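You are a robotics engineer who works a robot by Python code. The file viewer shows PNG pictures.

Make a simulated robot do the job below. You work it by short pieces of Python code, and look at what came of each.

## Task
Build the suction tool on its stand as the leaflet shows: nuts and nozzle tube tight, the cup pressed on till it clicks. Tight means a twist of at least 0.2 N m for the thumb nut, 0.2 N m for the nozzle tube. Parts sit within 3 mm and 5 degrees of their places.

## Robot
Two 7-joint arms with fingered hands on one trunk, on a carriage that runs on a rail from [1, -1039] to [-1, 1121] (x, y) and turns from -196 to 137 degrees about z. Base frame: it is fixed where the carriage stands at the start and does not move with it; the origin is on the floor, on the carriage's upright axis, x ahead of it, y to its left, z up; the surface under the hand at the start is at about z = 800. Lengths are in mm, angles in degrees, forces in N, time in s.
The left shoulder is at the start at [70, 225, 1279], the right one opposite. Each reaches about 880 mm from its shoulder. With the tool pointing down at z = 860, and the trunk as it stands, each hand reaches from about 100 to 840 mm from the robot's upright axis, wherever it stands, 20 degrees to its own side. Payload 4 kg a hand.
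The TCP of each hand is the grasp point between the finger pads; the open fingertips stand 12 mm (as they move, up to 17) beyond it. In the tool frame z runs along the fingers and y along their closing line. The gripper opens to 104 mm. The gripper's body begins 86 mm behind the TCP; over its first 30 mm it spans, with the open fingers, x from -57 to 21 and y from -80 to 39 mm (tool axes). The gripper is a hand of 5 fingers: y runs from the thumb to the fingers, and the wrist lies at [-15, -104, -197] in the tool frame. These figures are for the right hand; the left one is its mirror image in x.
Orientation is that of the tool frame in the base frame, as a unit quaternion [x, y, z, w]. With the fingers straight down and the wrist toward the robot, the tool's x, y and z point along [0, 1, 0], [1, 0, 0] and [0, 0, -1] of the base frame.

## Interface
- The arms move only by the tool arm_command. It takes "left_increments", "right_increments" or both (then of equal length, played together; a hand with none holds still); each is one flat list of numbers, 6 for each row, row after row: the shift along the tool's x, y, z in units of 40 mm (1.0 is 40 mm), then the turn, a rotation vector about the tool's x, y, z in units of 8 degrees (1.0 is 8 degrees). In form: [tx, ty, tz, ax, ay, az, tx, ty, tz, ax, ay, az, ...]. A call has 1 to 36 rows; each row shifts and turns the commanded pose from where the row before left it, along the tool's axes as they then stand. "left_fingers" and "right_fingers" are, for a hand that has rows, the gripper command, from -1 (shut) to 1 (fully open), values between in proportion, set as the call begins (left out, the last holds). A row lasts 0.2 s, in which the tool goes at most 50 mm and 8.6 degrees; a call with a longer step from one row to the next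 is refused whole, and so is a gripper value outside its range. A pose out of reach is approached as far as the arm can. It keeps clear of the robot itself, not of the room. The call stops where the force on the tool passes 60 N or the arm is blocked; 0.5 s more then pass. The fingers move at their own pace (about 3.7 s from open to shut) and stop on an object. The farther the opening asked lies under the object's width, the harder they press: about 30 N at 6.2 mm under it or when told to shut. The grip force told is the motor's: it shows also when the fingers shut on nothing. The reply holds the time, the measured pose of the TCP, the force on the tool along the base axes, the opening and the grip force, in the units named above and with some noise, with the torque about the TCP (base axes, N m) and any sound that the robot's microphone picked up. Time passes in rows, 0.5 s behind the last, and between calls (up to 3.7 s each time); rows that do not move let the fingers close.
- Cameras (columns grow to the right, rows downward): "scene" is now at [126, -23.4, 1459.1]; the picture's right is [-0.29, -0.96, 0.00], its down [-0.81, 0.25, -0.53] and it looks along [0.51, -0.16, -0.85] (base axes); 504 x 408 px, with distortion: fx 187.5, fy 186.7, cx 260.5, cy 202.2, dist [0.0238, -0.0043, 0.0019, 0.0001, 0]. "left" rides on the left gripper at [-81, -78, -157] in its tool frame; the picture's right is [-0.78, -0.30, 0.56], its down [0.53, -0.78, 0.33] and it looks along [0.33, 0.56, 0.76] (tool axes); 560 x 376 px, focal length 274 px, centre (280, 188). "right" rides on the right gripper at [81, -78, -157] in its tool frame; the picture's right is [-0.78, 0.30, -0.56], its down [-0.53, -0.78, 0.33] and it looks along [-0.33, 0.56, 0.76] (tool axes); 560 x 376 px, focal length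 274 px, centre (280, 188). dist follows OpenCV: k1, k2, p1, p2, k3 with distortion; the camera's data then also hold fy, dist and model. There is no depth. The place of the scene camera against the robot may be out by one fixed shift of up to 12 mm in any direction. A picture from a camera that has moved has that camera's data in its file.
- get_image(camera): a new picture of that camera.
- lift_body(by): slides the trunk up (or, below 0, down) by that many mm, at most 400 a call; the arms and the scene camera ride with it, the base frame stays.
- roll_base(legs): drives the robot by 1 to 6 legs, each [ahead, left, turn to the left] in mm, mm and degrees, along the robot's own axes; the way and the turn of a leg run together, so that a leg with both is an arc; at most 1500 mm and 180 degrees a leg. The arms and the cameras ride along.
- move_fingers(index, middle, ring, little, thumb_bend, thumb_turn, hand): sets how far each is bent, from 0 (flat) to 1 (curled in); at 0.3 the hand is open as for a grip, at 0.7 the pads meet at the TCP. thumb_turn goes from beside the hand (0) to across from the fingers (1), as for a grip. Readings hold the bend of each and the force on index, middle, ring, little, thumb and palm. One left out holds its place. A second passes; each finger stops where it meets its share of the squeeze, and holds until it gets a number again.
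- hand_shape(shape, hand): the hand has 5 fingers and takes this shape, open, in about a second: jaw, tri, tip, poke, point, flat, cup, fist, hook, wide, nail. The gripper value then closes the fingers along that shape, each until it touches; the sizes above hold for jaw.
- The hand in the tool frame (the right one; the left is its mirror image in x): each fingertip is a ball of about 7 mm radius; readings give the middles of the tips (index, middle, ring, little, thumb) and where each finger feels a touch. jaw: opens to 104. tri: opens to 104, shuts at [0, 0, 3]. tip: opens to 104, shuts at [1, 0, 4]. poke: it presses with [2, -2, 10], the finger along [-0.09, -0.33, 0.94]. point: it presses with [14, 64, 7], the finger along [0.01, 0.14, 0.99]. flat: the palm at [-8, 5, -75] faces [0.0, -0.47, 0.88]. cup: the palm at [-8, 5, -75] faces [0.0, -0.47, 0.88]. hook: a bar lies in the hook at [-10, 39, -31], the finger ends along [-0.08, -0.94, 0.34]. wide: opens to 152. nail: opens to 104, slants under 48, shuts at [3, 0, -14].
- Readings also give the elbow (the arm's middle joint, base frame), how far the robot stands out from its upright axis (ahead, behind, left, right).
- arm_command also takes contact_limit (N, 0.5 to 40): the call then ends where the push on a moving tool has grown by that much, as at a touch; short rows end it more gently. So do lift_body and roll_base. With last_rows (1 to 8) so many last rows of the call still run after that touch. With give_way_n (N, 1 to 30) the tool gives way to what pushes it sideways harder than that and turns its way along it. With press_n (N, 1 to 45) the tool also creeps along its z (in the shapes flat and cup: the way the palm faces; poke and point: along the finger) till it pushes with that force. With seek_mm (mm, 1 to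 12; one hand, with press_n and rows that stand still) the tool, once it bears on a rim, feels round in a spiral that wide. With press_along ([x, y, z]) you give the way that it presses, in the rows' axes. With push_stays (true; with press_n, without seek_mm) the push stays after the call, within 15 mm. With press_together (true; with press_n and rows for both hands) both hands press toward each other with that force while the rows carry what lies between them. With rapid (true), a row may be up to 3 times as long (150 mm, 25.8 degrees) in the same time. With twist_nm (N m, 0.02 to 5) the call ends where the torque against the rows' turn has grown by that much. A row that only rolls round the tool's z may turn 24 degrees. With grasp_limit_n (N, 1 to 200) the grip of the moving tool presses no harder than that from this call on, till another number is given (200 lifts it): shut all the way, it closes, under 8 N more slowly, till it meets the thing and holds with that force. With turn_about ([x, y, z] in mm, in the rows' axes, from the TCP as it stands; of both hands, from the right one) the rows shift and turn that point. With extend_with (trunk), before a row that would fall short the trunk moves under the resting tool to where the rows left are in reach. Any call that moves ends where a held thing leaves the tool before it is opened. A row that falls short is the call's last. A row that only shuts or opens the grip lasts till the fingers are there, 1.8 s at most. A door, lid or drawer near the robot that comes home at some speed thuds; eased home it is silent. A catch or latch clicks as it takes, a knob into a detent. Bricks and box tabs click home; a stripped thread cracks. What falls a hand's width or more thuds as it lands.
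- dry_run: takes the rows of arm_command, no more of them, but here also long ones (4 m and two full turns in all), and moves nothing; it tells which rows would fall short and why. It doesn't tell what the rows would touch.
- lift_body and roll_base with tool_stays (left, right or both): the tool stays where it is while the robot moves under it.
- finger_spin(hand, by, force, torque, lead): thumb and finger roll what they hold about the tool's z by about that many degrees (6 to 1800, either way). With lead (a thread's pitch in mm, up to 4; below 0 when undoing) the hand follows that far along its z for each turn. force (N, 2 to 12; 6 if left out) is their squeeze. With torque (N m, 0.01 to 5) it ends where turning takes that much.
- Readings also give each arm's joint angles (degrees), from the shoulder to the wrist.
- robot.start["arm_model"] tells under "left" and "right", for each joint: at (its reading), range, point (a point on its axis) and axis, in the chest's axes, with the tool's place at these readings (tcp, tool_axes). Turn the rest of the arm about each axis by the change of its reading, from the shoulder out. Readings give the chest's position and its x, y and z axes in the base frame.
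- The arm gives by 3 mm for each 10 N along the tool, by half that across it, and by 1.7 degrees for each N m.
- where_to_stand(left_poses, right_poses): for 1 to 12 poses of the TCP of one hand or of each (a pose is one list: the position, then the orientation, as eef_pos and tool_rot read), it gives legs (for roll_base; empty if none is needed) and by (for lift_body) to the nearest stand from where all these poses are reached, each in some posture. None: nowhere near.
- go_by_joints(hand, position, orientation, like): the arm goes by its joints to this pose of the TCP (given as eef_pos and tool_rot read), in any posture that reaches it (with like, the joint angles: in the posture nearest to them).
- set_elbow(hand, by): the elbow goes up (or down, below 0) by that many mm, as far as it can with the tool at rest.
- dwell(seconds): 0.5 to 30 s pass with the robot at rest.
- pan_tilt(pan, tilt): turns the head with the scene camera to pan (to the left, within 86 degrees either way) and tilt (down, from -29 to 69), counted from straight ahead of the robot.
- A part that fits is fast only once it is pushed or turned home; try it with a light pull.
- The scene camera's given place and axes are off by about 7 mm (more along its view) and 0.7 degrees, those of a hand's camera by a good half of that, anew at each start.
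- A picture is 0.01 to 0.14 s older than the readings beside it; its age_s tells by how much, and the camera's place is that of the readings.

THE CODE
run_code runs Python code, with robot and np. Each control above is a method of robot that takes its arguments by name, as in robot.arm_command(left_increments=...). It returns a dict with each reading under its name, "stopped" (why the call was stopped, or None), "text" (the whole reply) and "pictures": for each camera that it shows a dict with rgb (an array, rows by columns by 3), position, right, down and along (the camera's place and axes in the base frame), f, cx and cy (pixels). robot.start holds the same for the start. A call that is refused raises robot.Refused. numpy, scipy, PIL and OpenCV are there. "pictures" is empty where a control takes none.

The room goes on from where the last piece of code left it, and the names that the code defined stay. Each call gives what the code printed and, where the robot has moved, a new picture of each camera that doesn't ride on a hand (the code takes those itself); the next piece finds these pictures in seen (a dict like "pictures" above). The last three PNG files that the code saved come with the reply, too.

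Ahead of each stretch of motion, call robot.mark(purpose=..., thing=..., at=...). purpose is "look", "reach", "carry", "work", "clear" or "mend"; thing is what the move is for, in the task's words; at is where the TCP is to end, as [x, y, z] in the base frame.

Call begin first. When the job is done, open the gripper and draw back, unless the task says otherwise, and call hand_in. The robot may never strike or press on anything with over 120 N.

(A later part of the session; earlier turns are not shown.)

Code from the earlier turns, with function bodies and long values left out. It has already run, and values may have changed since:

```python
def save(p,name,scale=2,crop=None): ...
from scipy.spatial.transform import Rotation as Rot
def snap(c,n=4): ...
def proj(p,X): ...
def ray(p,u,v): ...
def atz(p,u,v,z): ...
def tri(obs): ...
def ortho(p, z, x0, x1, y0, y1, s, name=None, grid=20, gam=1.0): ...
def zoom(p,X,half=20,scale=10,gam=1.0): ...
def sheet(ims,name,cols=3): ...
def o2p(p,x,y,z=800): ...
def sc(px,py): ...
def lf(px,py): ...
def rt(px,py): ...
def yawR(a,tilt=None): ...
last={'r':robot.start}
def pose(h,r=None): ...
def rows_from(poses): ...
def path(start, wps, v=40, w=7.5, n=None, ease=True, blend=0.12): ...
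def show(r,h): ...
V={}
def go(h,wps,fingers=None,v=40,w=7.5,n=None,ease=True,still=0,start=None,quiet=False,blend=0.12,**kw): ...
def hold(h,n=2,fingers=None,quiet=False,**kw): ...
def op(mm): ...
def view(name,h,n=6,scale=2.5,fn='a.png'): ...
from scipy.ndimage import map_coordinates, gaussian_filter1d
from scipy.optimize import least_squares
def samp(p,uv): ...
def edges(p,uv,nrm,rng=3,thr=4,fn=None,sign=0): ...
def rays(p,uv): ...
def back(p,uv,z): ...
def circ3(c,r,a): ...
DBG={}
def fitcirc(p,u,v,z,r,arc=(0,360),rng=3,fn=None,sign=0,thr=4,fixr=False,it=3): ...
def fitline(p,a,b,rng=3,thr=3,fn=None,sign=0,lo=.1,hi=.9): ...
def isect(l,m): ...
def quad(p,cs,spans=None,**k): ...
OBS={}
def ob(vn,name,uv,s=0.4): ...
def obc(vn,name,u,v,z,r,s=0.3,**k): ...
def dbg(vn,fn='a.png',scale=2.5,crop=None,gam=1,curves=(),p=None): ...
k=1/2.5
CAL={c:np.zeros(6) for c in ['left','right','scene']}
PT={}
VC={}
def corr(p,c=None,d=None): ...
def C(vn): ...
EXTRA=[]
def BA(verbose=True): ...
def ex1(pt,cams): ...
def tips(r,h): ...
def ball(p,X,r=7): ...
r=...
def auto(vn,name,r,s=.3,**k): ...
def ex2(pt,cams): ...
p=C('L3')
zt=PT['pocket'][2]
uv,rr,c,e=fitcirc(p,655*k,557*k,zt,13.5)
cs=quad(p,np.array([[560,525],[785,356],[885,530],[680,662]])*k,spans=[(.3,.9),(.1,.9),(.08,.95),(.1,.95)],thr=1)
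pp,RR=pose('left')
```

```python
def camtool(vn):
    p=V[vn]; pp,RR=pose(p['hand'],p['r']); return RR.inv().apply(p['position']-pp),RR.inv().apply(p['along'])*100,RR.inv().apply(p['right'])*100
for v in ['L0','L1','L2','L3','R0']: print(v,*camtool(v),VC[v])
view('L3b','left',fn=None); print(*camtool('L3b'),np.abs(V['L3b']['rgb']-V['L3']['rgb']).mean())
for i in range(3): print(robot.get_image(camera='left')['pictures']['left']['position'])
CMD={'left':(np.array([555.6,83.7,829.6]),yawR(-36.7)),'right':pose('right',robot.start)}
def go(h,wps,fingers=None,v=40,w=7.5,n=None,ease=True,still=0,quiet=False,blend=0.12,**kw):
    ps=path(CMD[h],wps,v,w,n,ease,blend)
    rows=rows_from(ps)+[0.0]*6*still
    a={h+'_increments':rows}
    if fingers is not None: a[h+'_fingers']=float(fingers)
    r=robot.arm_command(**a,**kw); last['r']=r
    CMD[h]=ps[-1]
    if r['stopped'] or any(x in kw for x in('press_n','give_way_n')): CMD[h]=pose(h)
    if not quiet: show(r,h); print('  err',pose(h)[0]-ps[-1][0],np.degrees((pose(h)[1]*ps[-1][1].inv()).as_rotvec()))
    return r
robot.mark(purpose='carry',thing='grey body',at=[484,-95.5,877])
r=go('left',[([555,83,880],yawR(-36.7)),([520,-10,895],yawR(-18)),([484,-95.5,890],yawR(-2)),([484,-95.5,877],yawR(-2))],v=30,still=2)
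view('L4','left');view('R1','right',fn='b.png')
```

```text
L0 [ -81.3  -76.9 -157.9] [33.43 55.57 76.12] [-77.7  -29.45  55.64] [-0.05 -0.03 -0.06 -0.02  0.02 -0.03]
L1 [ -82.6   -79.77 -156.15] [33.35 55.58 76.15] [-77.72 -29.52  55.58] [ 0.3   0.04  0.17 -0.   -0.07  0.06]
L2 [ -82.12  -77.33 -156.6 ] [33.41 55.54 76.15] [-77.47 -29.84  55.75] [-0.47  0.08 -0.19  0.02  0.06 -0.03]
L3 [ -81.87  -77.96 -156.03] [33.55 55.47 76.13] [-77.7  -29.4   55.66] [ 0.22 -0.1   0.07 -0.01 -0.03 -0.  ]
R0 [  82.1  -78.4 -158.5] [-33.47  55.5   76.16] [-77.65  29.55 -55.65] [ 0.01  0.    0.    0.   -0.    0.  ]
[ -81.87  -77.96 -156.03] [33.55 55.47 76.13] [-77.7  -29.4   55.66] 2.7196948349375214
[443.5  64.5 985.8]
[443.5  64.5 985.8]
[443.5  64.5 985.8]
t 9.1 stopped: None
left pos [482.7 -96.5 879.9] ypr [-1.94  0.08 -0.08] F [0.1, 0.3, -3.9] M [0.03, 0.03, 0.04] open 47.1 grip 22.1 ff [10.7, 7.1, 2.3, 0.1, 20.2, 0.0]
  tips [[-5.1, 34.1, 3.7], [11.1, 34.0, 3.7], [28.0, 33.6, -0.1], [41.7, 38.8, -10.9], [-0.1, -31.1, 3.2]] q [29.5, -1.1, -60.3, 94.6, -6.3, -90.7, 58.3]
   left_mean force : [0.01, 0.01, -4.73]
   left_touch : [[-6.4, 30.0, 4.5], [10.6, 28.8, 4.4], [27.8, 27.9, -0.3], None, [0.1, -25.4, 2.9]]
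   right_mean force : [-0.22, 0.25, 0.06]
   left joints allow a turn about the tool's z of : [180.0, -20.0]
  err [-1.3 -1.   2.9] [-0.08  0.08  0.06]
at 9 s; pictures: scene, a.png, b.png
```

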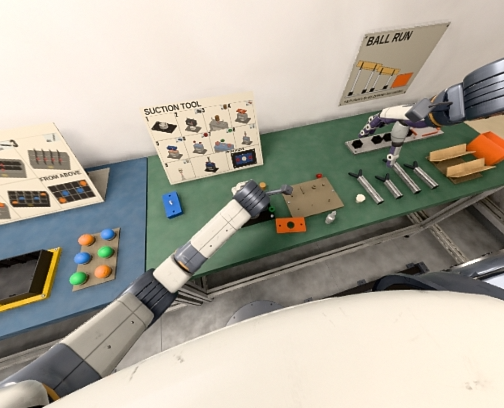

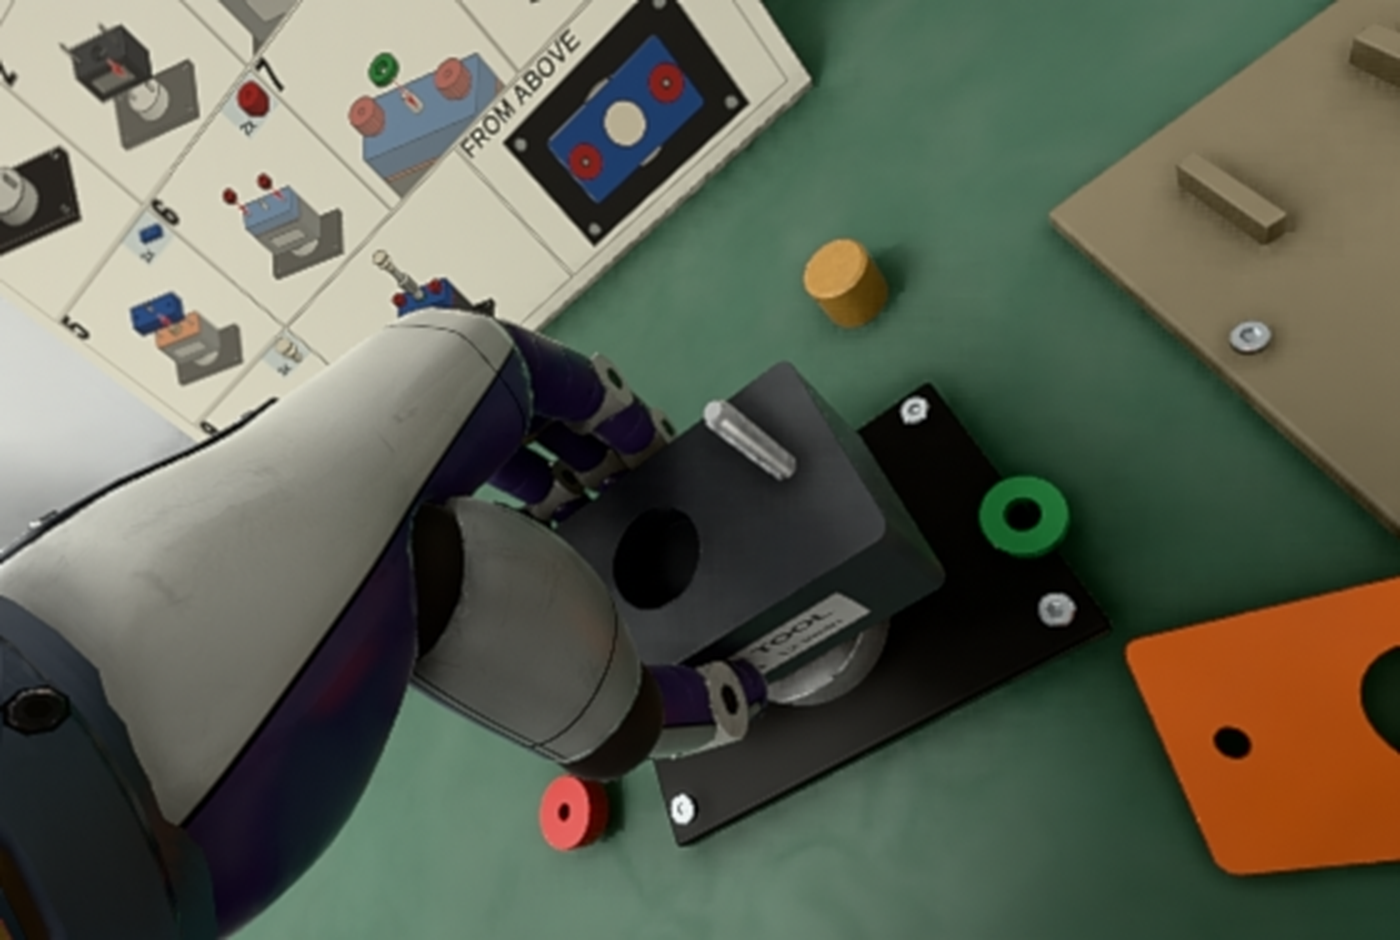

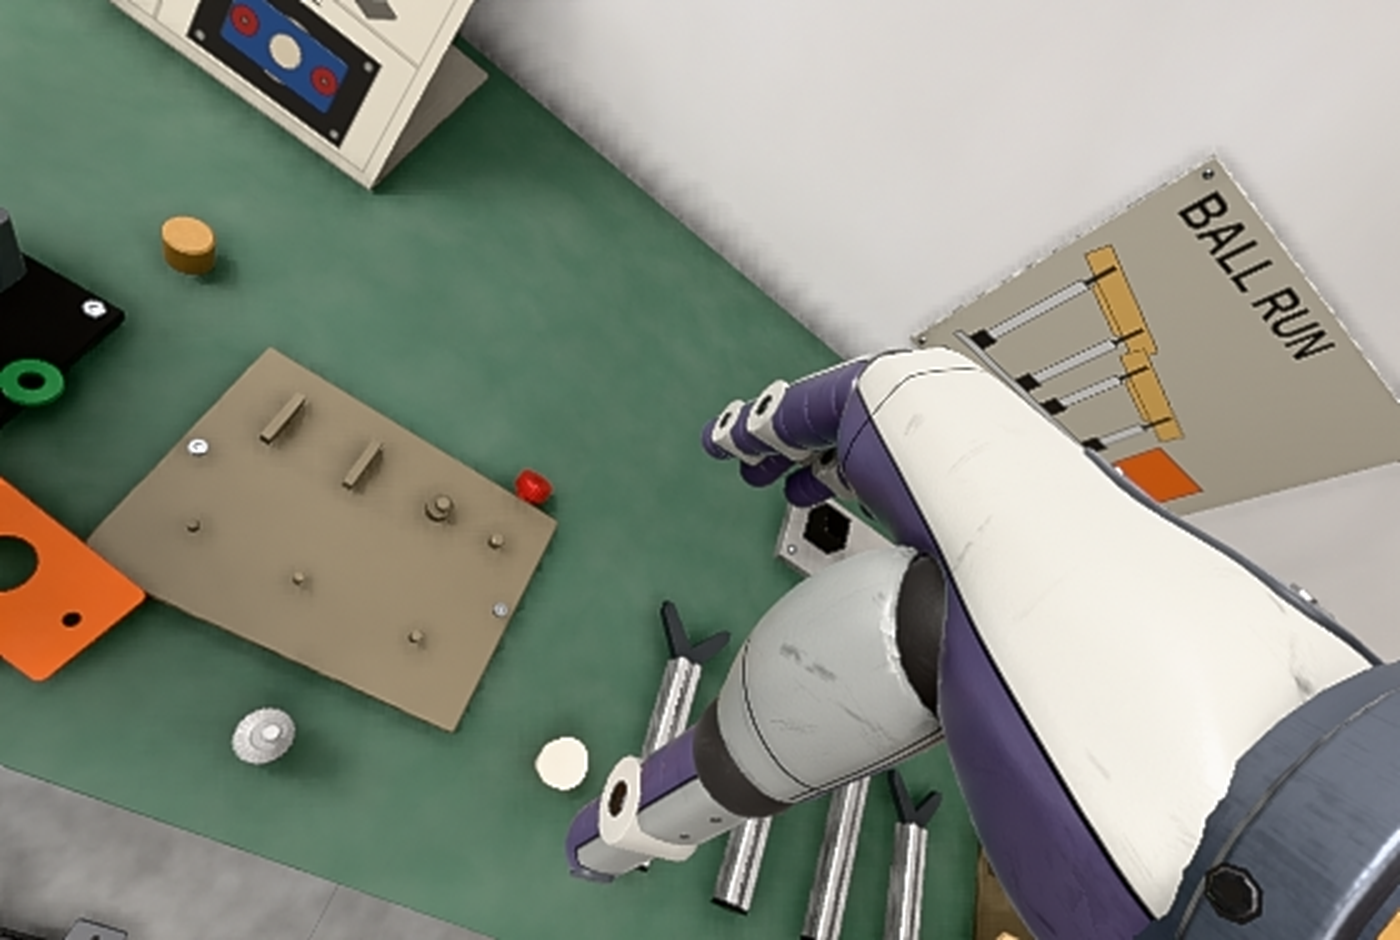

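```python
import inspect
VS=[.6,.6,.6,.07,.07,.07]
def BA(verbose=True):
    names=sorted({n for v,n in OBS}); vs=sorted({v for v,n in OBS})
    for n in names:
        if n not in PT:
            o=[(C(v),*OBS[(v,n)][0]) for v in vs if (v,n) in OBS]
            PT[n]=tri(o)[0] if len(o)>1 else back(o[0][0],o[0][1:],820)[0]
    cs=['left','right','scene']
    x0=np.r_[np.concatenate([CAL[c] for c in cs]),np.concatenate([VC.get(v,np.zeros(6)) for v in vs]),np.concatenate([PT[n] for n in names])]
    byv={v:[n for n in names if (v,n) in OBS] for v in vs}
    def un(x):
        cal={c:x[6*i:6*i+6] for i,c in enumerate(cs)}; vc={v:x[18+6*i:24+6*i] for i,v in enumerate(vs)}
        o=18+6*len(vs); return cal,vc,{n:x[o+3*i:o+3*i+3] for i,n in enumerate(names)}
    def res(x):
        cal,vc,pt=un(x); out=[]
        cams={v:corr(V[v],cal[V[v]['hand']],vc[v]) for v in vs}
        for v in vs:
            e=((proj(cams[v],[pt[n] for n in byv[v]])-[OBS[(v,n)][0] for n in byv[v]])/np.array([OBS[(v,n)][1] for n in byv[v]])[:,None]).ravel()
            out.append(np.sign(e)*np.sqrt(4*np.log1p(e*e/4)))
            out.append(vc[v]/VS)
        for c in cs: out.append(cal[c]/([7,7,9,.6,.6,.6] if c=='scene' else [3.5,3.5,4.5,.35,.35,.35]))
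        for f in EXTRA: out.append(np.ravel(f(pt,cams)))
        out.append((x[18+6*len(vs):]-x0[18+6*len(vs):])/200)
        return np.concatenate(out)
    s=least_squares(res,x0); cal,vc,pt=un(s.x); CAL.update(cal);VC.update(vc);PT.update(pt)
    sd=un(np.sqrt(np.diag(np.linalg.inv(s.jac.T@s.jac))))
    print('cost',2*s.cost,'n',len(OBS))
    for c in cs: print(c,CAL[c],'+-',sd[0][c])
    for n in names:
        if verbose is True or (verbose and n in verbose): print(n,PT[n],'+-',sd[2][n],{v:round(float(np.linalg.norm(proj(C(v),PT[n])[0]-OBS[(v,n)][0])),1) for v in vs if (v,n) in OBS})
EXTRA.append(ex2)
for n,r_ in dict(sFR=4.7,sNR=4.7,sNL=4.7,nut1=3.2,filt=12.8,ring=5,tsc=4.5).items(): auto('L4',n,r_,rng=4)
ob('L4','lfR',(812*k,80*k),.7)
obc('L4','gh2',1232*k,742*k,810,3.6); ob('S0','gh2',sc(889,609)[1:])
BA(); print(camtool('L4'),VC)
# rigid edge-model fit
def seg(a,b,n=20):
    a=np.array(a,float);b=np.array(b,float);t=np.linspace(0,1,n)[:,None]; return a+t*(b-a),np.tile((b-a)/np.linalg.norm(b-a),(n,1))
def arc(c,r,a0=0,a1=360,n=30):
    a=np.radians(np.linspace(a0,a1,n)); return circ3(c,r,a),np.stack([-np.sin(a),np.cos(a),0*a],1)
def edges2(p,uv,nrm,rng,thr,fn=None):
    t=np.arange(-rng,rng+.01,.125)
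    S=samp(p,uv[:,None,:]+t[None,:,None]*nrm[:,None,:])
    if fn is not None: S=fn(S)[...,None]
    g=np.linalg.norm(gaussian_filter1d(S,5,axis=1,order=1,mode='nearest')*8,axis=2)
    k_=g.argmax(1); H,W=p['rgb'].shape[:2]; out=uv+t[k_][:,None]*nrm
    return out,(g.max(1)>thr)&(k_>2)&(k_<len(t)-3)&(out[:,0]>2)&(out[:,0]<W-2)&(out[:,1]>2)&(out[:,1]<H-2)
def fitmodel(views,x0,sig=(20,20,20,10,10,10),rngs=(4,3,2,1.5),thr=1.5,fn=None,name='a.png',gam=.7,scale=5):
    # views: [(cam,[curves])]; x=[x,y,z,yaw,pitch(y),roll(x)]
    x0=np.array(x0,float); x=x0.copy()
    M=[(p,np.vstack([c[0] for c in cs]),np.vstack([c[1] for c in cs])) for p,cs in views]
    T=lambda x,X:Rot.from_euler('ZYX',x[3:],degrees=True).apply(X)+x[:3]
    for rng in rngs:
        D=[]
        for p,X,Tg in M:
            uv=proj(p,T(x,X)); tg=proj(p,T(x,X+.1*Tg))-uv; n=np.stack([tg[:,1],-tg[:,0]],1); n/=np.linalg.norm(n,axis=1)[:,None]
            e,ok=edges2(p,uv,n,rng,thr,fn); D.append((p,X[ok],e[ok],n[ok]))
        def res(x):
            e=np.concatenate([((proj(p,T(x,X))-e)*n).sum(1) for p,X,e,n in D])/(.15*rng+.1)
            return np.r_[np.sign(e)*np.sqrt(np.log1p(e*e)),(x-x0)/sig]
        s=least_squares(res,x); x=s.x
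    ims=[]
    for (p,X,Tg),d in zip(M,D):
        uv=proj(p,T(x,X)); lo=np.maximum(uv.min(0)-25,0).astype(int); hi=np.minimum(uv.max(0)+25,p['rgb'].shape[1::-1]).astype(int)
        DBG[id(p)]=[d[2]]; ims.append(dbg('',None,scale,(int(lo[0]),int(lo[1]),int(hi[0]),int(hi[1])),gam,[uv],p=p)); DBG.pop(id(p))
    if name: sheet(ims,name)
    e=np.concatenate([((proj(p,T(x,X))-e)*n).sum(1) for p,X,e,n in D])
    print('fit',x,'+-',np.sqrt(np.diag(np.linalg.inv(s.jac.T@s.jac))),'med %.2f'%np.median(abs(e)),len(e))
    return x
DBG.clear()
bodyL=[seg([-51,28,0],[20,28,0]),seg([-55,-24,0],[-55,24,0]),seg([-51,-28,0],[-5,-28,0]),arc([0,0,0],13.5),seg([-55,-24,-44],[-55,15,-44]),seg([-51,-28,-44],[-5,-28,-44])]
xb=fitmodel([(C('L2'),bodyL)],[*PT['pocket'],-36.8,0,0],name='b.png')
xb=fitmodel([(C('L4'),bodyL)],[*back(C('L4'),[657*k,558*k],PT['pocket'][2]+49)[0],0,0,0])
print(xb[:3]-PT['flange'])
```

```text
L4 sFR [365.68 164.02] d [1.82 1.49] r 4.74 [ 522.04 -165.43  817.51] e 0.10
L4 sNR [422.59 243.72] d [3.81 2.37] r 4.58 [ 441.72 -166.04  817.48] e 0.09
L4 sNL [272.88 323.74] d [1.06 3.34] r 4.61 [441.42 -25.29 817.54] e 0.12
L4 nut1 [225.68 324.86] d [1.13 3.05] r 2.84 [459.81  24.53 820.92] e 0.03
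L4 filt [333.78 107.47] d [1.59 1.1 ] r 13.09 [ 588.1  -171.7   828.93] e 0.12
L4 ring [408.93 205.69] d [2.69 1.92] r 5.25 [ 469.6  -173.82  819.84] e 0.02
L4 tsc [500.05 134.42] d [2.51 2.55] r 4.33 [ 481.03 -249.88  817.75] e 0.07
L4 gh2 [492.92 297.11] r 3.62 [ 402.62 -185.08  810.  ] e 0.03
cost 27.398531317277595 n 61
left [ 0.61  4.17 -1.52 -0.1   0.13  0.1 ] +- [2.06 1.74 2.48 0.17 0.16 0.15]
right [ 1.6   0.04  1.24 -0.04  0.13  0.06] +- [2.64 2.34 2.89 0.26 0.27 0.25]
scene [-2.41 -4.32 -1.38  0.15  0.09 -0.09] +- [4.26 4.78 3.18 0.36 0.31 0.22]
bc0 [613.26 107.15 851.29] +- [1.36 1.42 3.12] {'L0': 0.0}
bc1 [547.15  19.76 851.31] +- [1.2  1.28 3.1 ] {'L0': 0.1, 'L1': 0.1, 'L2': 0.0}
bc2 [502.68  53.33 851.29] +- [1.22 1.35 3.11] {'L0': 0.2, 'L1': 0.4, 'L2': 0.2}
bc3 [568.97 141.42 851.29] +- [1.41 1.47 3.12] {'L0': 0.0}
bh [570.   192.26 823.73] +- [1.51 1.47 3.47] {'L0': 0.1, 'L1': 0.1, 'S0': 0.2}
filt [ 589.86 -174.54  827.72] +- [1.24 1.23 3.1 ] {'L0': 0.4, 'L1': 0.2, 'L4': 0.1, 'R0': 0.2, 'S0': 0.3}
flange [483.71 -98.07 833.75] +- [1.18 1.4  3.1 ] {'L0': 0.1, 'L1': 0.1, 'S0': 0.2}
gh [ 378.66 -263.05  811.64] +- [1.55 1.66 4.39] {'R0': 0.0, 'S0': 0.1}
gh2 [ 398.13 -183.66  809.62] +- [1.28 1.61 4.99] {'L4': 0.0, 'S0': 0.0}
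lfR [ 719.27 -219.64  806.58] +- [1.71 1.31 3.37] {'L0': 0.4, 'L1': 0.5, 'L4': 0.3, 'R0': 0.1, 'S0': 0.1}
nut1 [462.85  22.44 819.2 ] +- [1.21 1.43 3.09] {'L1': 0.1, 'L2': 0.1, 'L3': 0.0, 'L4': 0.2, 'S0': 0.1}
pocket [557.86  80.3  851.29] +- [1.22 1.25 3.1 ] {'L0': 0.1, 'L1': 0.1, 'L2': 0.0, 'S0': 0.1}
ring [ 471.37 -176.1   818.9 ] +- [1.33 1.42 3.26] {'L4': 0.0, 'R0': 0.1, 'S0': 0.0}
sFL [523.87 -28.06 816.67] +- [1.15 1.29 3.06] {'L0': 0.0, 'L1': 0.2, 'L2': 0.1, 'L3': 0.1, 'S0': 0.3}
sFR [ 523.62 -168.11  816.64] +- [1.22 1.3  3.06] {'L1': 0.2, 'L4': 0.1, 'R0': 0.2, 'S0': 0.1}
sNL [443.85 -27.86 816.68] +- [1.18 1.47 3.06] {'L1': 0.1, 'L2': 0.0, 'L3': 0.0, 'L4': 0.1, 'S0': 0.1}
sNR [ 443.55 -168.07  816.61] +- [1.25 1.48 3.07] {'L4': 0.2, 'S0': 0.3}
tsc [ 483.05 -252.86  815.54] +- [1.37 1.37 3.43] {'L4': 0.0, 'R0': 0.1, 'S0': 0.3}
tsc2 [ 481.95 -452.64  815.54] +- [1.96 2.   3.45] {'R0': 0.1, 'S0': 0.3}
(array([ -81.37,  -79.61, -155.77]), array([33.25, 55.57, 76.2 ]), array([-77.64, -29.73,  55.57])) {'L0': array([-0.44, -0.1 , -0.11, -0.01,  0.06, -0.04]), 'L1': array([ 0.75,  0.1 ,  0.41, -0.02, -0.06,  0.1 ]), 'R0': array([ 0.03, -0.04,  0.01, -0.  , -0.  , -0.  ]), 'S0': array([ 0.03,  0.01,  0.02, -0.  , -0.  ,  0.  ]), 'L2': array([-0.82,  0.09, -0.29,  0.01,  0.04, -0.02]), 'L3': array([ 0.07, -0.11,  0.14, -0.01, -0.01, -0.01]), 'L4': array([ 0.4 ,  0.06, -0.19, -0.  , -0.02, -0.03])}
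fit [560.43  80.28 848.22 -36.3   -0.6   -0.73] +- [0.12 0.07 0.2  0.15 0.13 0.16] med 0.37 102
fit [481.8  -98.33 901.34   1.63   2.25   2.34] +- [0.07 0.11 0.17 0.13 0.1  0.18] med 0.27 92
[-1.91 -0.26 67.59]
at 9 s; pictures: b.png, a.png
```

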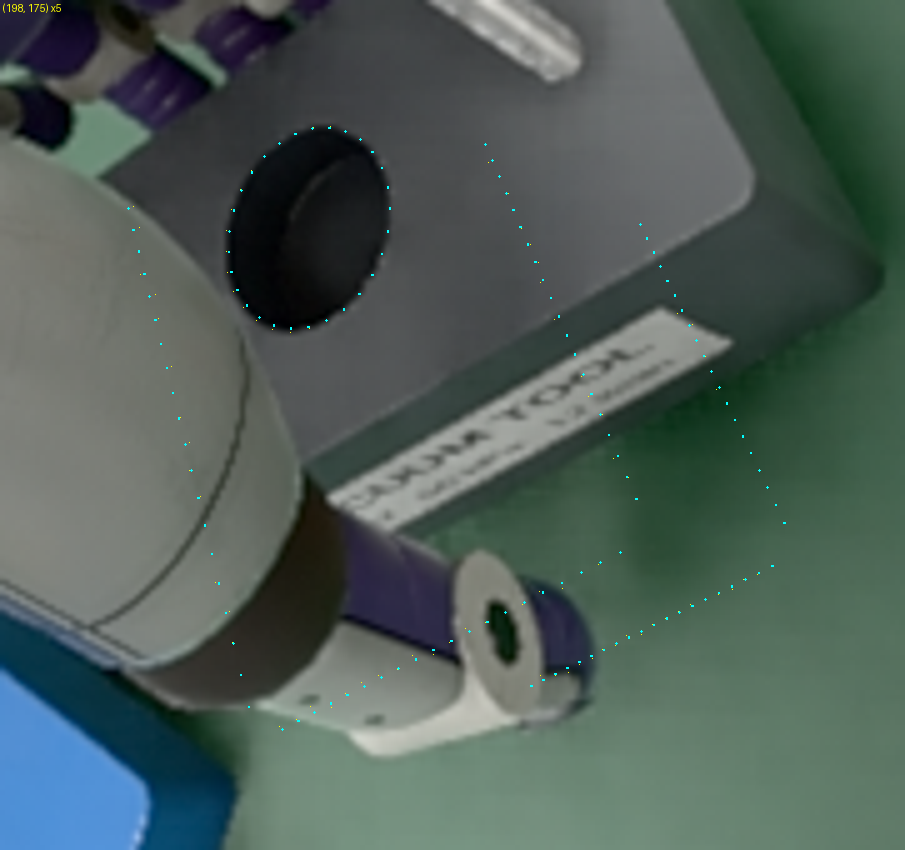

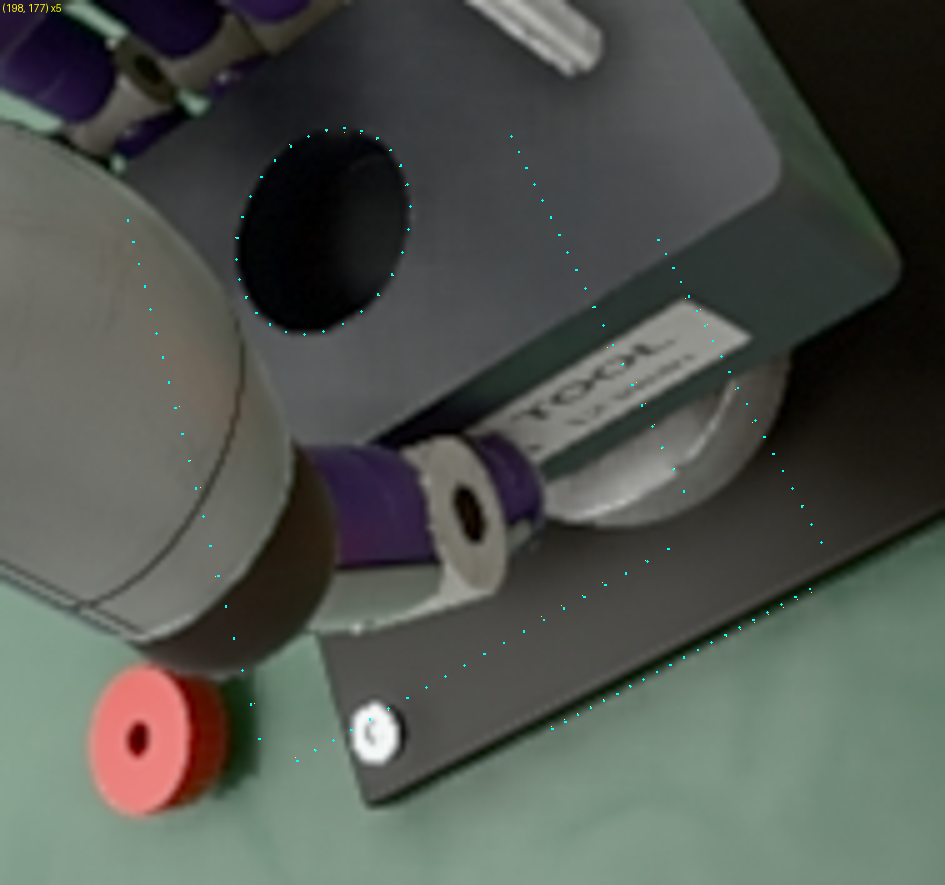

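```python
def bodyM(H=44,r=13.5): return [seg([28,-51,0],[28,20,0]),seg([-24,-55,0],[24,-55,0]),seg([-28,-51,0],[-28,-5,0]),arc([0,0,0],r),seg([-24,-55,-H],[15,-55,-H]),seg([-28,-51,-H],[-28,-5,-H])]
for H in (42,44,45,46):
    xb=fitmodel([(C('L2'),bodyM(H))],[*PT['pocket'],-36.8,0,0],name='b.png')
xb=fitmodel([(C('L3'),bodyM(44))],[*PT['pocket'],-35,0,0],name='b.png')
xb=fitmodel([(C('L4'),bodyM(44))],[*back(C('L4'),[657*k,558*k],PT['pocket'][2]+49)[0],0,0,0])
print(xb[:3]-PT['flange'])
```

```text
fit [558.52  80.   850.61 -37.42  -2.07  -1.25] +- [0.12 0.05 0.21 0.1  0.11 0.09] med 0.23 130
fit [557.55  80.38 851.79 -37.38   1.17  -0.63] +- [0.09 0.05 0.14 0.1  0.09 0.09] med 0.14 129
fit [557.77  80.38 851.48 -37.26   0.85  -0.49] +- [0.09 0.04 0.14 0.09 0.09 0.08] med 0.13 130
fit [557.96  80.37 851.23 -37.19   0.51  -0.36] +- [0.09 0.04 0.13 0.09 0.09 0.08] med 0.12 129
fit [556.02  81.49 850.36 -35.27  -2.86  -0.86] +- [0.11 0.05 0.2  0.1  0.1  0.09] med 0.15 129
fit [482.05 -97.79 900.82  -0.23   1.44   0.73] +- [0.09 0.06 0.15 0.1  0.09 0.1 ] med 0.15 130
[-1.66  0.29 67.07]
at 9 s; pictures: b.png, a.png
```

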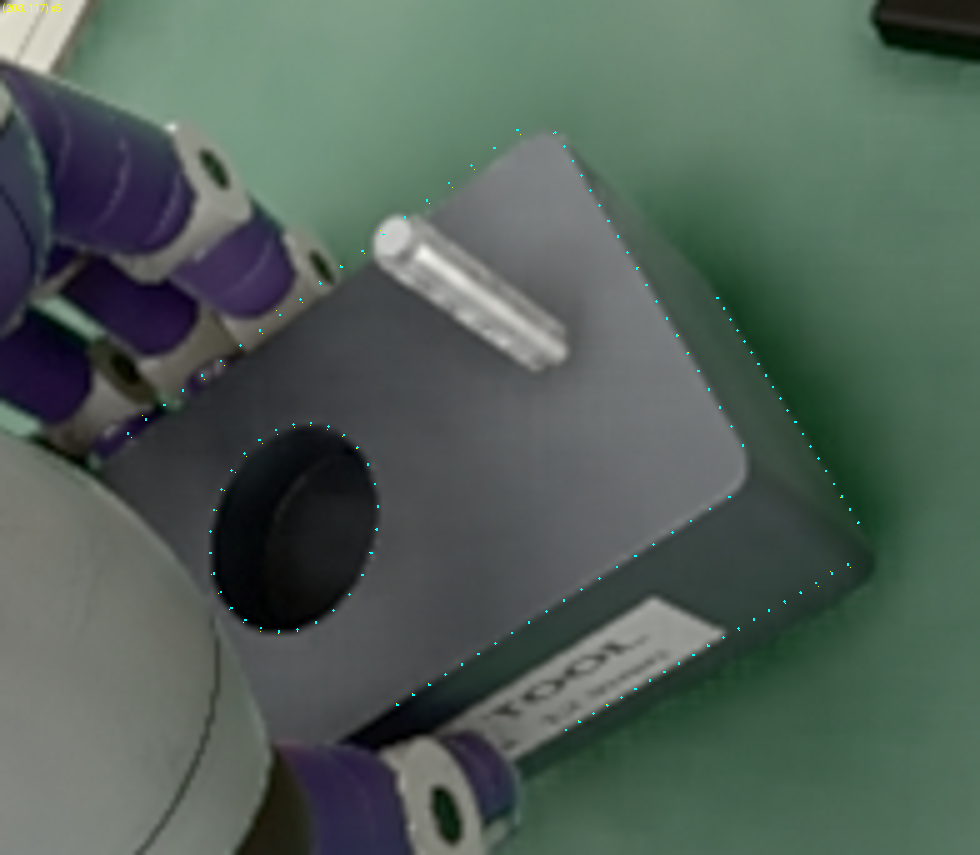

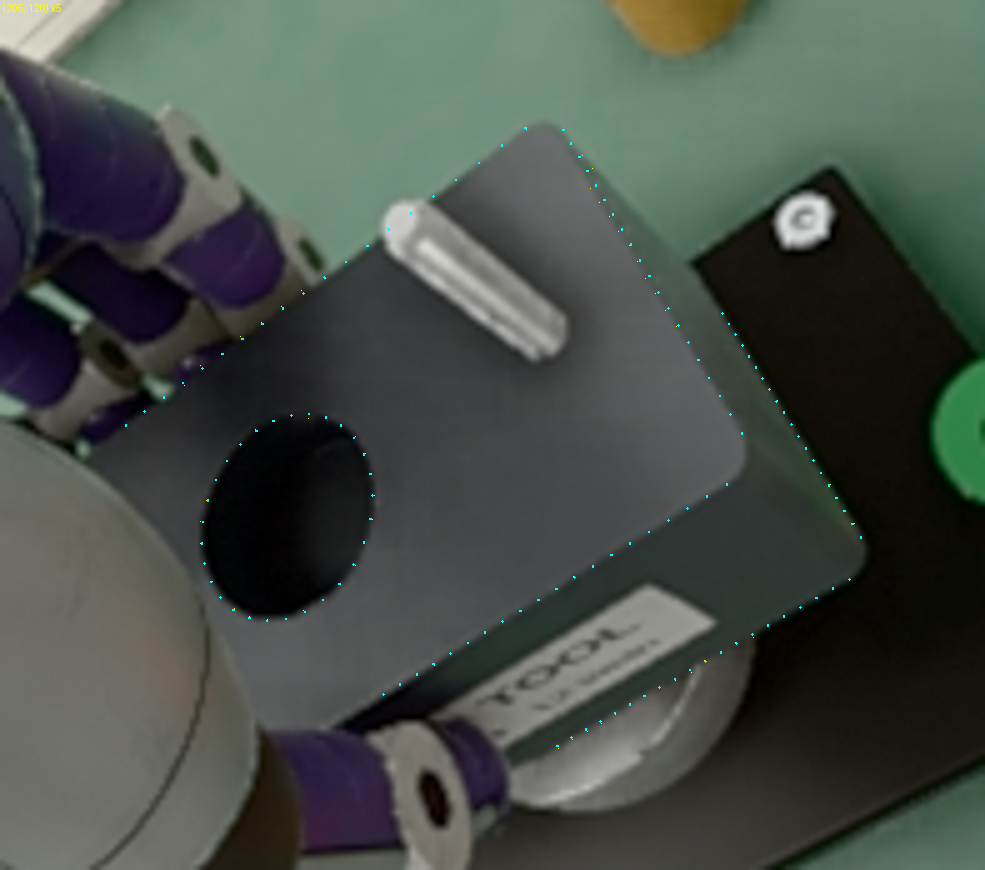

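```python
xb=fitmodel([(C('L4'),bodyM(47))],xb,name=None)
bot=xb[:3]+Rot.from_euler('ZYX',xb[3:],degrees=True).apply([0,0,-47]); d=PT['flange']-bot; print(d)
def rel(h,d,dyaw=0): return (CMD[h][0]+np.array(d,float),Rot.from_euler('z',dyaw,degrees=True)*CMD[h][1])
robot.mark(purpose='carry',thing='grey body',at=list(pose('left')[0]+d))
dy=-0.1-xb[3]
r=go('left',[rel('left',[d[0],d[1],-4],dy),rel('left',[d[0],d[1],d[2]-3],dy)],v=3,contact_limit=6)
view('L5','left')
```

```text
fit [482.56 -97.42 899.9   -0.02   0.46   0.88] +- [0.09 0.06 0.15 0.1  0.08 0.09] med 0.14 129
[  1.53  -1.37 -19.16]
t 10.8 stopped: stopped in row 6 (left hand): the force on the tool changed by as much as was asked; the commanded pose now lies on the row's line, as far along as the tool got
left pos [485.2 -98.2 872. ] ypr [-1.95  0.16 -0.16] F [-1.3, 0.0, -5.4] M [-0.02, 0.04, 0.0] open 47.1 grip 21.8 ff [10.7, 6.9, 2.0, 0.0, 21.3, 0.0]
  tips [[-5.1, 34.1, 3.7], [11.1, 34.0, 3.7], [28.0, 33.6, -0.1], [42.2, 39.7, -11.9], [-0.1, -31.1, 3.2]] q [29.2, -1.2, -60.3, 93.3, -6.5, -89.4, 58.4]
   left_touch : [[-5.7, 30.9, 4.3], [10.9, 28.7, 3.7], [28.3, 27.7, 0.1], None, [-0.2, -26.6, 3.3]]
   left joints allow a turn about the tool's z of : [170.0, -20.0]
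   stopped in row 6 (left hand) : the force on the tool changed by as much as was asked; the commanded pose now lies on the row's line, as far along as the tool got
  err [-0.33 -1.33 17.16] [-0.16  0.16  0.14]
at 11 s; pictures: scene, a.png
```

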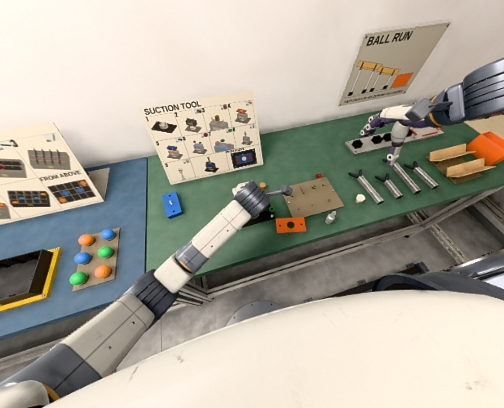

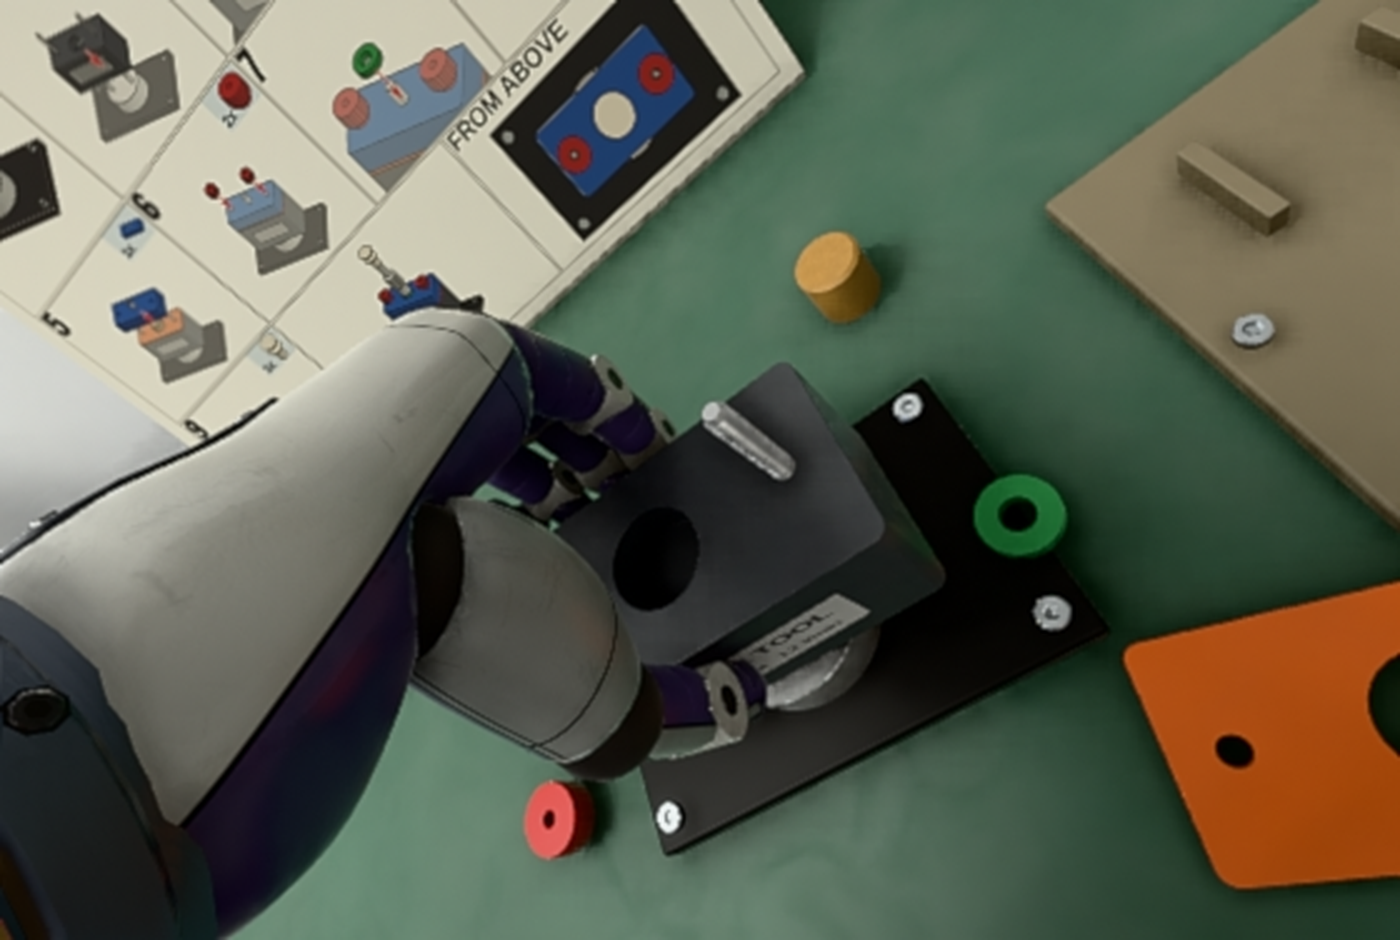

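```python
RAD=dict(sFR=4.7,sNR=4.7,sNL=4.7,sFL=4.7,nut1=3.1,filt=12.9,ring=5.2,tsc=4.4,tsc2=4.4,gh=3.6,gh2=3.6)
def locate(vn,names,rng=4,quiet=True):
    VC.pop(vn,None)
    for it in range(2):
        got=[]
        for n in names:
            p=C(vn); u,v=proj(p,PT[n])[0]
            if not(4<u<556 and 4<v<372): continue
            try: uv,rr,c,e=fitcirc(p,u,v,PT[n][2],RAD[n],rng=rng if it==0 else 2.5)
            except Exception as ex: print('fail',n); continue
            DBG.pop(id(p),None)
            if abs(rr-RAD[n])<.6 and e<.25: ob(vn,n,uv,.3); got.append(n)
            else:
                OBS.pop((vn,n),None)
                if it: print('bad',n,rr,e)
        def res(d):
            e=(proj(corr(V[vn],None,d),[PT[n] for n in got])-[OBS[(vn,n)][0] for n in got]).ravel()/.25
            return np.r_[np.sign(e)*np.sqrt(9*np.log1p(e*e/9)),d/[1,1,1,.1,.1,.1]]
        VC[vn]=least_squares(res,np.zeros(6)).x
    print(vn,'corr',VC[vn],{n:round(float(np.linalg.norm(proj(C(vn),PT[n])[0]-OBS[(vn,n)][0])),2) for n in got})
locate('L5',['sFR','sNR','sNL','nut1','filt','ring','tsc','gh2'])
xb=fitmodel([(C('L5'),bodyM(47))],[484,-99,892,0,0,0])
bot=xb[:3]+Rot.from_euler('ZYX',xb[3:],degrees=True).apply([0,0,-47]); d=PT['flange']-bot; print(d)
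print(C('L5')['position']-C('L4')['position'],camtool('L5'))
F=PT['flange']
cur=lambda p:[proj(p,arc(F+[0,s*20,h],4)[0]) for s in(-1,1) for h in (0,12)]+[proj(p,arc(F,31.5,n=60)[0])]
sheet([dbg('L1',None,8,(455,50,560,140),1.5,cur(C('L1'))),dbg('L2',None,8,(435,0,540,70),1.5,cur(C('L2'))),dbg('L0',None,8,(480,310,560,376),1.5,cur(C('L0'))),dbg('L5',None,8,(280,220,380,300),.7,cur(C('L5')))],'b.png',2)
```

```text
L5 corr [-0.54 -0.47  0.11 -0.02 -0.01  0.02] {'sFR': 0.07, 'sNR': 0.14, 'sNL': 0.14, 'nut1': 0.11, 'filt': 0.14, 'ring': 0.03, 'tsc': 0.05, 'gh2': 0.09}
fit [484.36 -98.42 892.41  -0.23   0.55   0.49] +- [0.09 0.06 0.15 0.09 0.08 0.09] med 0.13 128
[ -0.2   -0.06 -11.66]
[ 2.07 -1.22 -7.5 ] (array([ -80.57,  -79.36, -155.65]), array([33.35, 55.65, 76.1 ]), array([-77.47, -29.81,  55.76]))
at 11 s; pictures: a.png, b.png
```

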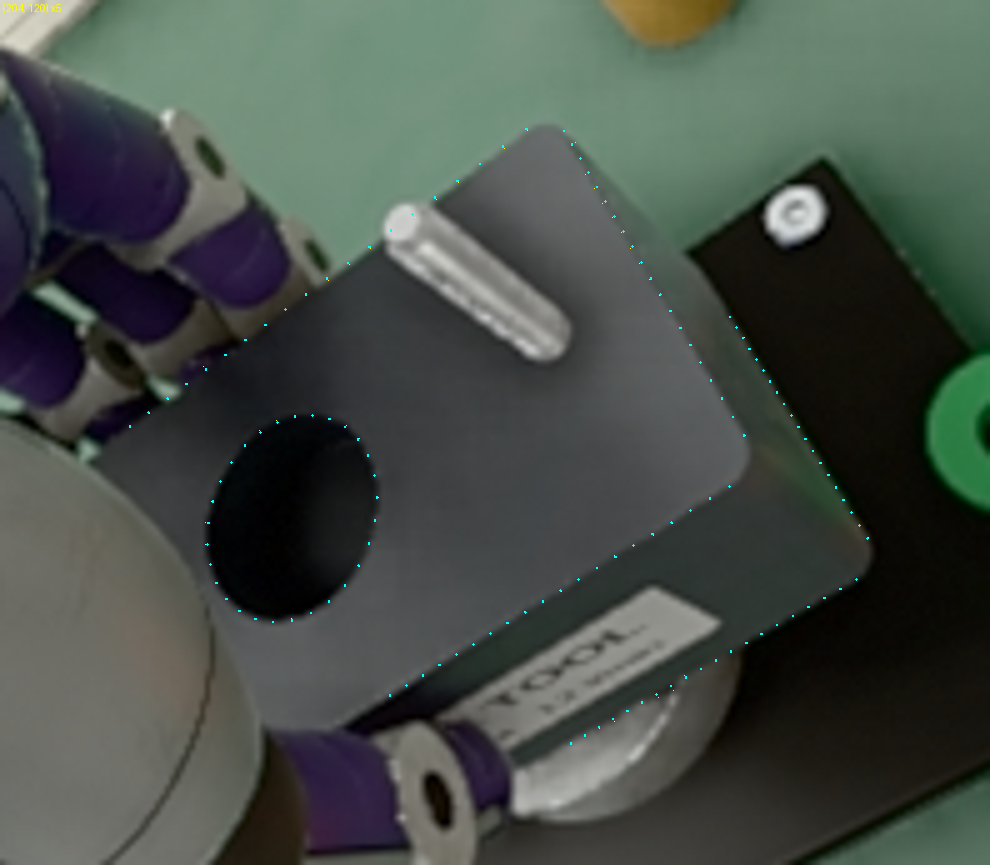

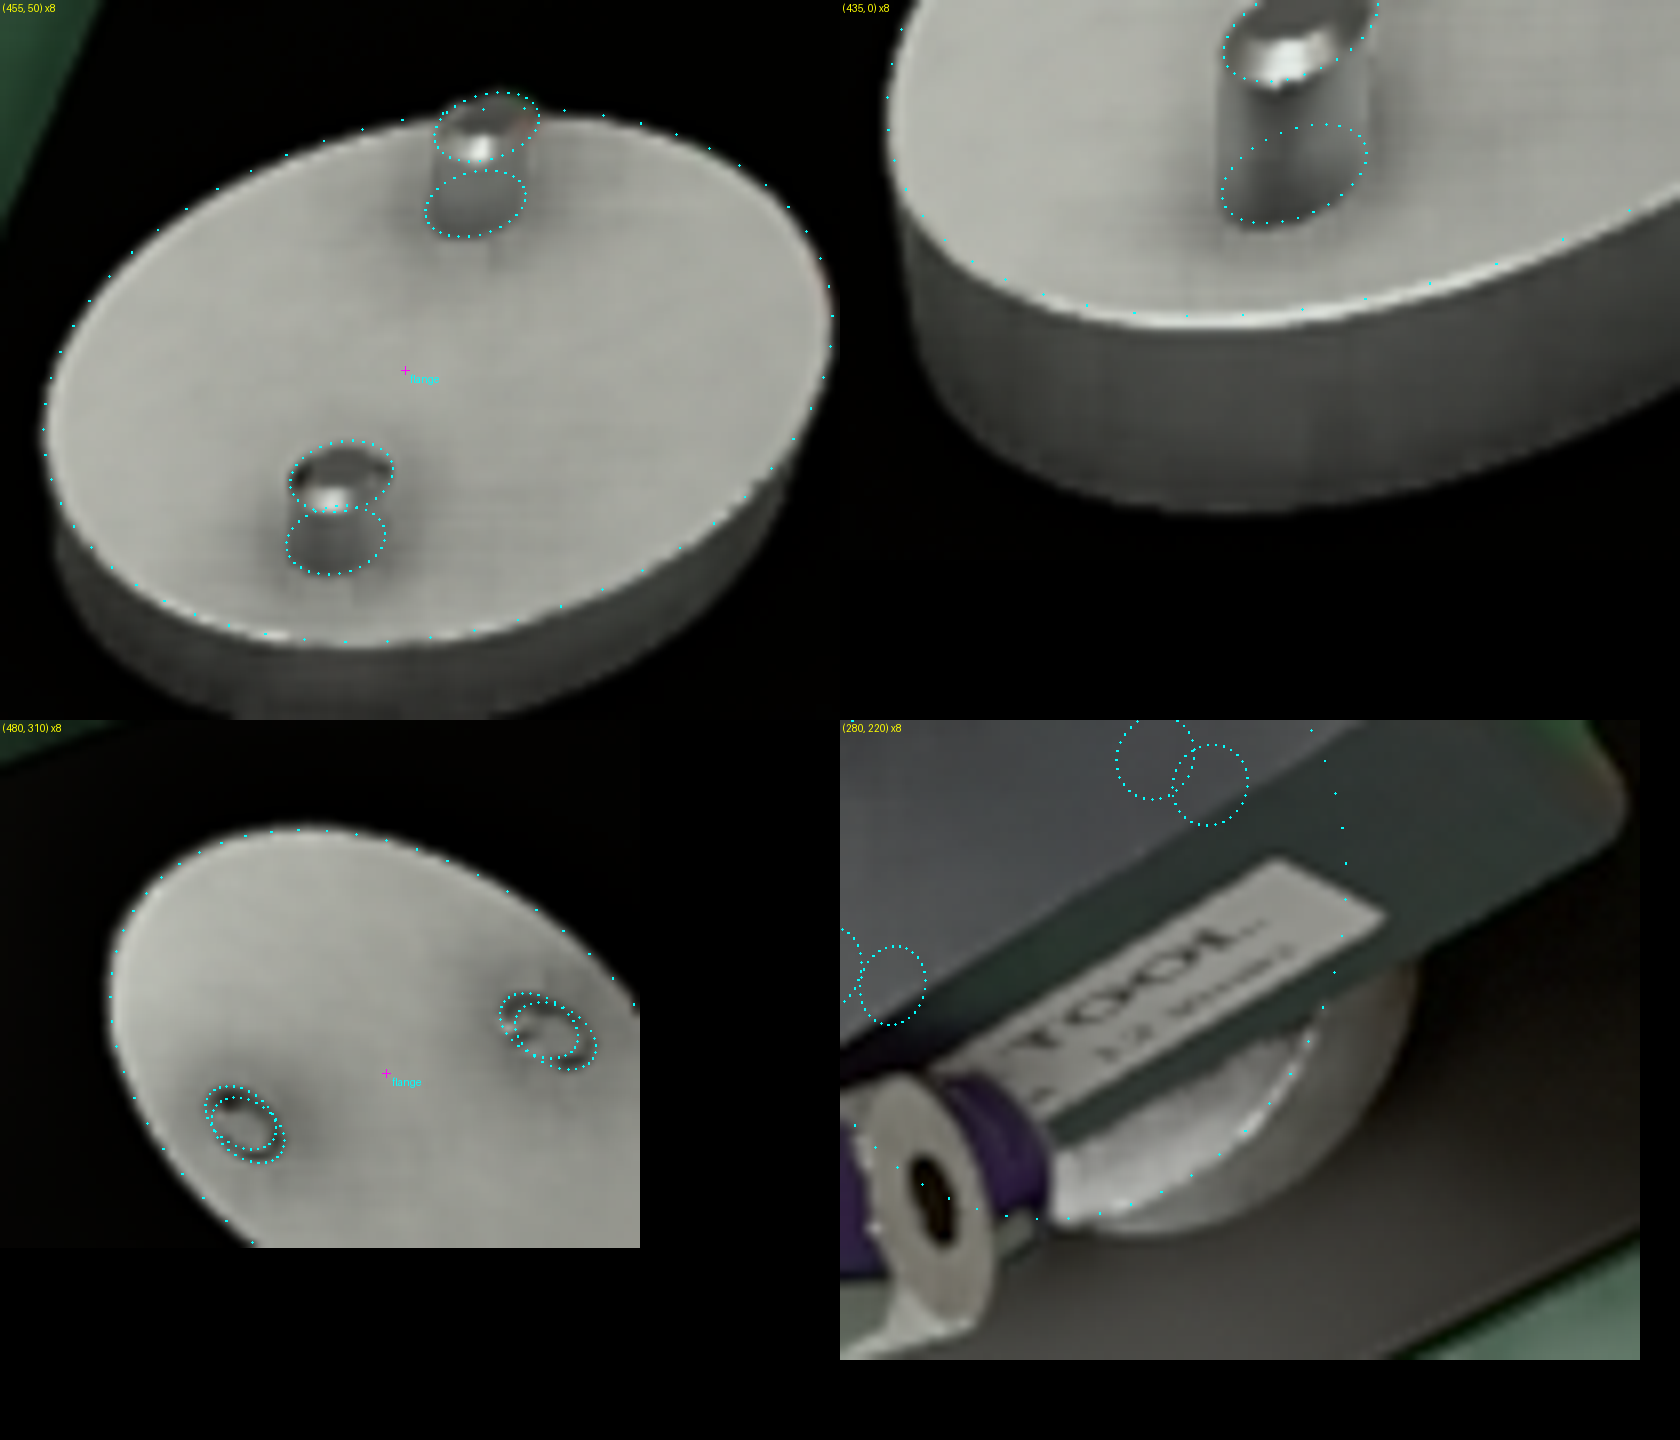

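```python
def hold(h,n=2,fingers=None,quiet=False,**kw):
    a={h+'_increments':[0.0]*6*n}
    if fingers is not None: a[h+'_fingers']=float(fingers)
    r=robot.arm_command(**a,**kw); last['r']=r
    if r['stopped'] or any(x in kw for x in('press_n','give_way_n')): CMD[h]=pose(h)
    if not quiet: show(r,h)
    return r
robot.mark(purpose='work',thing='grey body',at=[485,-98,860])
r=hold('left',6,press_n=14,seek_mm=3)
view('L6','left')
locate('L6',['sFR','sNR','sNL','nut1','filt','ring','tsc','gh2'])
xb=fitmodel([(C('L6'),bodyM(47))],np.r_[xb[:3]+C('L6')['position']-C('L5')['position'],xb[3:]],name='b.png')
bot=xb[:3]+Rot.from_euler('ZYX',xb[3:],degrees=True).apply([0,0,-47]); d=PT['flange']-bot; print(d)
```

```text
t 28.6 stopped: None
left pos [482.9 -97.5 860.1] ypr [-1.94  0.08 -0.24] F [2.7, 1.4, 0.9] M [-0.02, 0.09, 0.05] open 47.1 grip 21.9 ff [12.1, 7.6, 2.8, 0.0, 19.7, 0.1]
  tips [[-6.5, 34.2, 4.0], [11.1, 34.0, 3.7], [27.9, 33.5, 1.0], [42.2, 39.7, -11.9], [-0.2, -31.9, 3.3]] q [27.3, -1.8, -59.5, 91.9, -8.5, -87.5, 57.8]
   left_mean force : [-0.88, -0.2, 0.39]
   left_touch : [[-6.5, 29.3, 3.9], [10.6, 29.2, 3.6], [26.4, 27.6, 0.4], None, [0.6, -27.1, 2.6]]
   right_mean force : [-0.02, 0.03, -0.06]
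   left joints allow a turn about the tool's z of : [170.0, -10.0]
   the left tool went since the first touch : [-0.8, -0.7, -0.1]
L6 corr [-1.92 -0.32 -1.12  0.04  0.05 -0.  ] {'sFR': 0.09, 'sNR': 0.14, 'sNL': 0.18, 'nut1': 0.23, 'filt': 0.2, 'ring': 0.09, 'tsc': 0.18, 'gh2': 0.07}
fit [483.65 -98.34 881.04  -0.56   0.33  -0.38] +- [0.08 0.05 0.14 0.09 0.08 0.09] med 0.13 130
[ 0.34  0.58 -0.29]
at 29 s; pictures: scene, a.png, b.png
```

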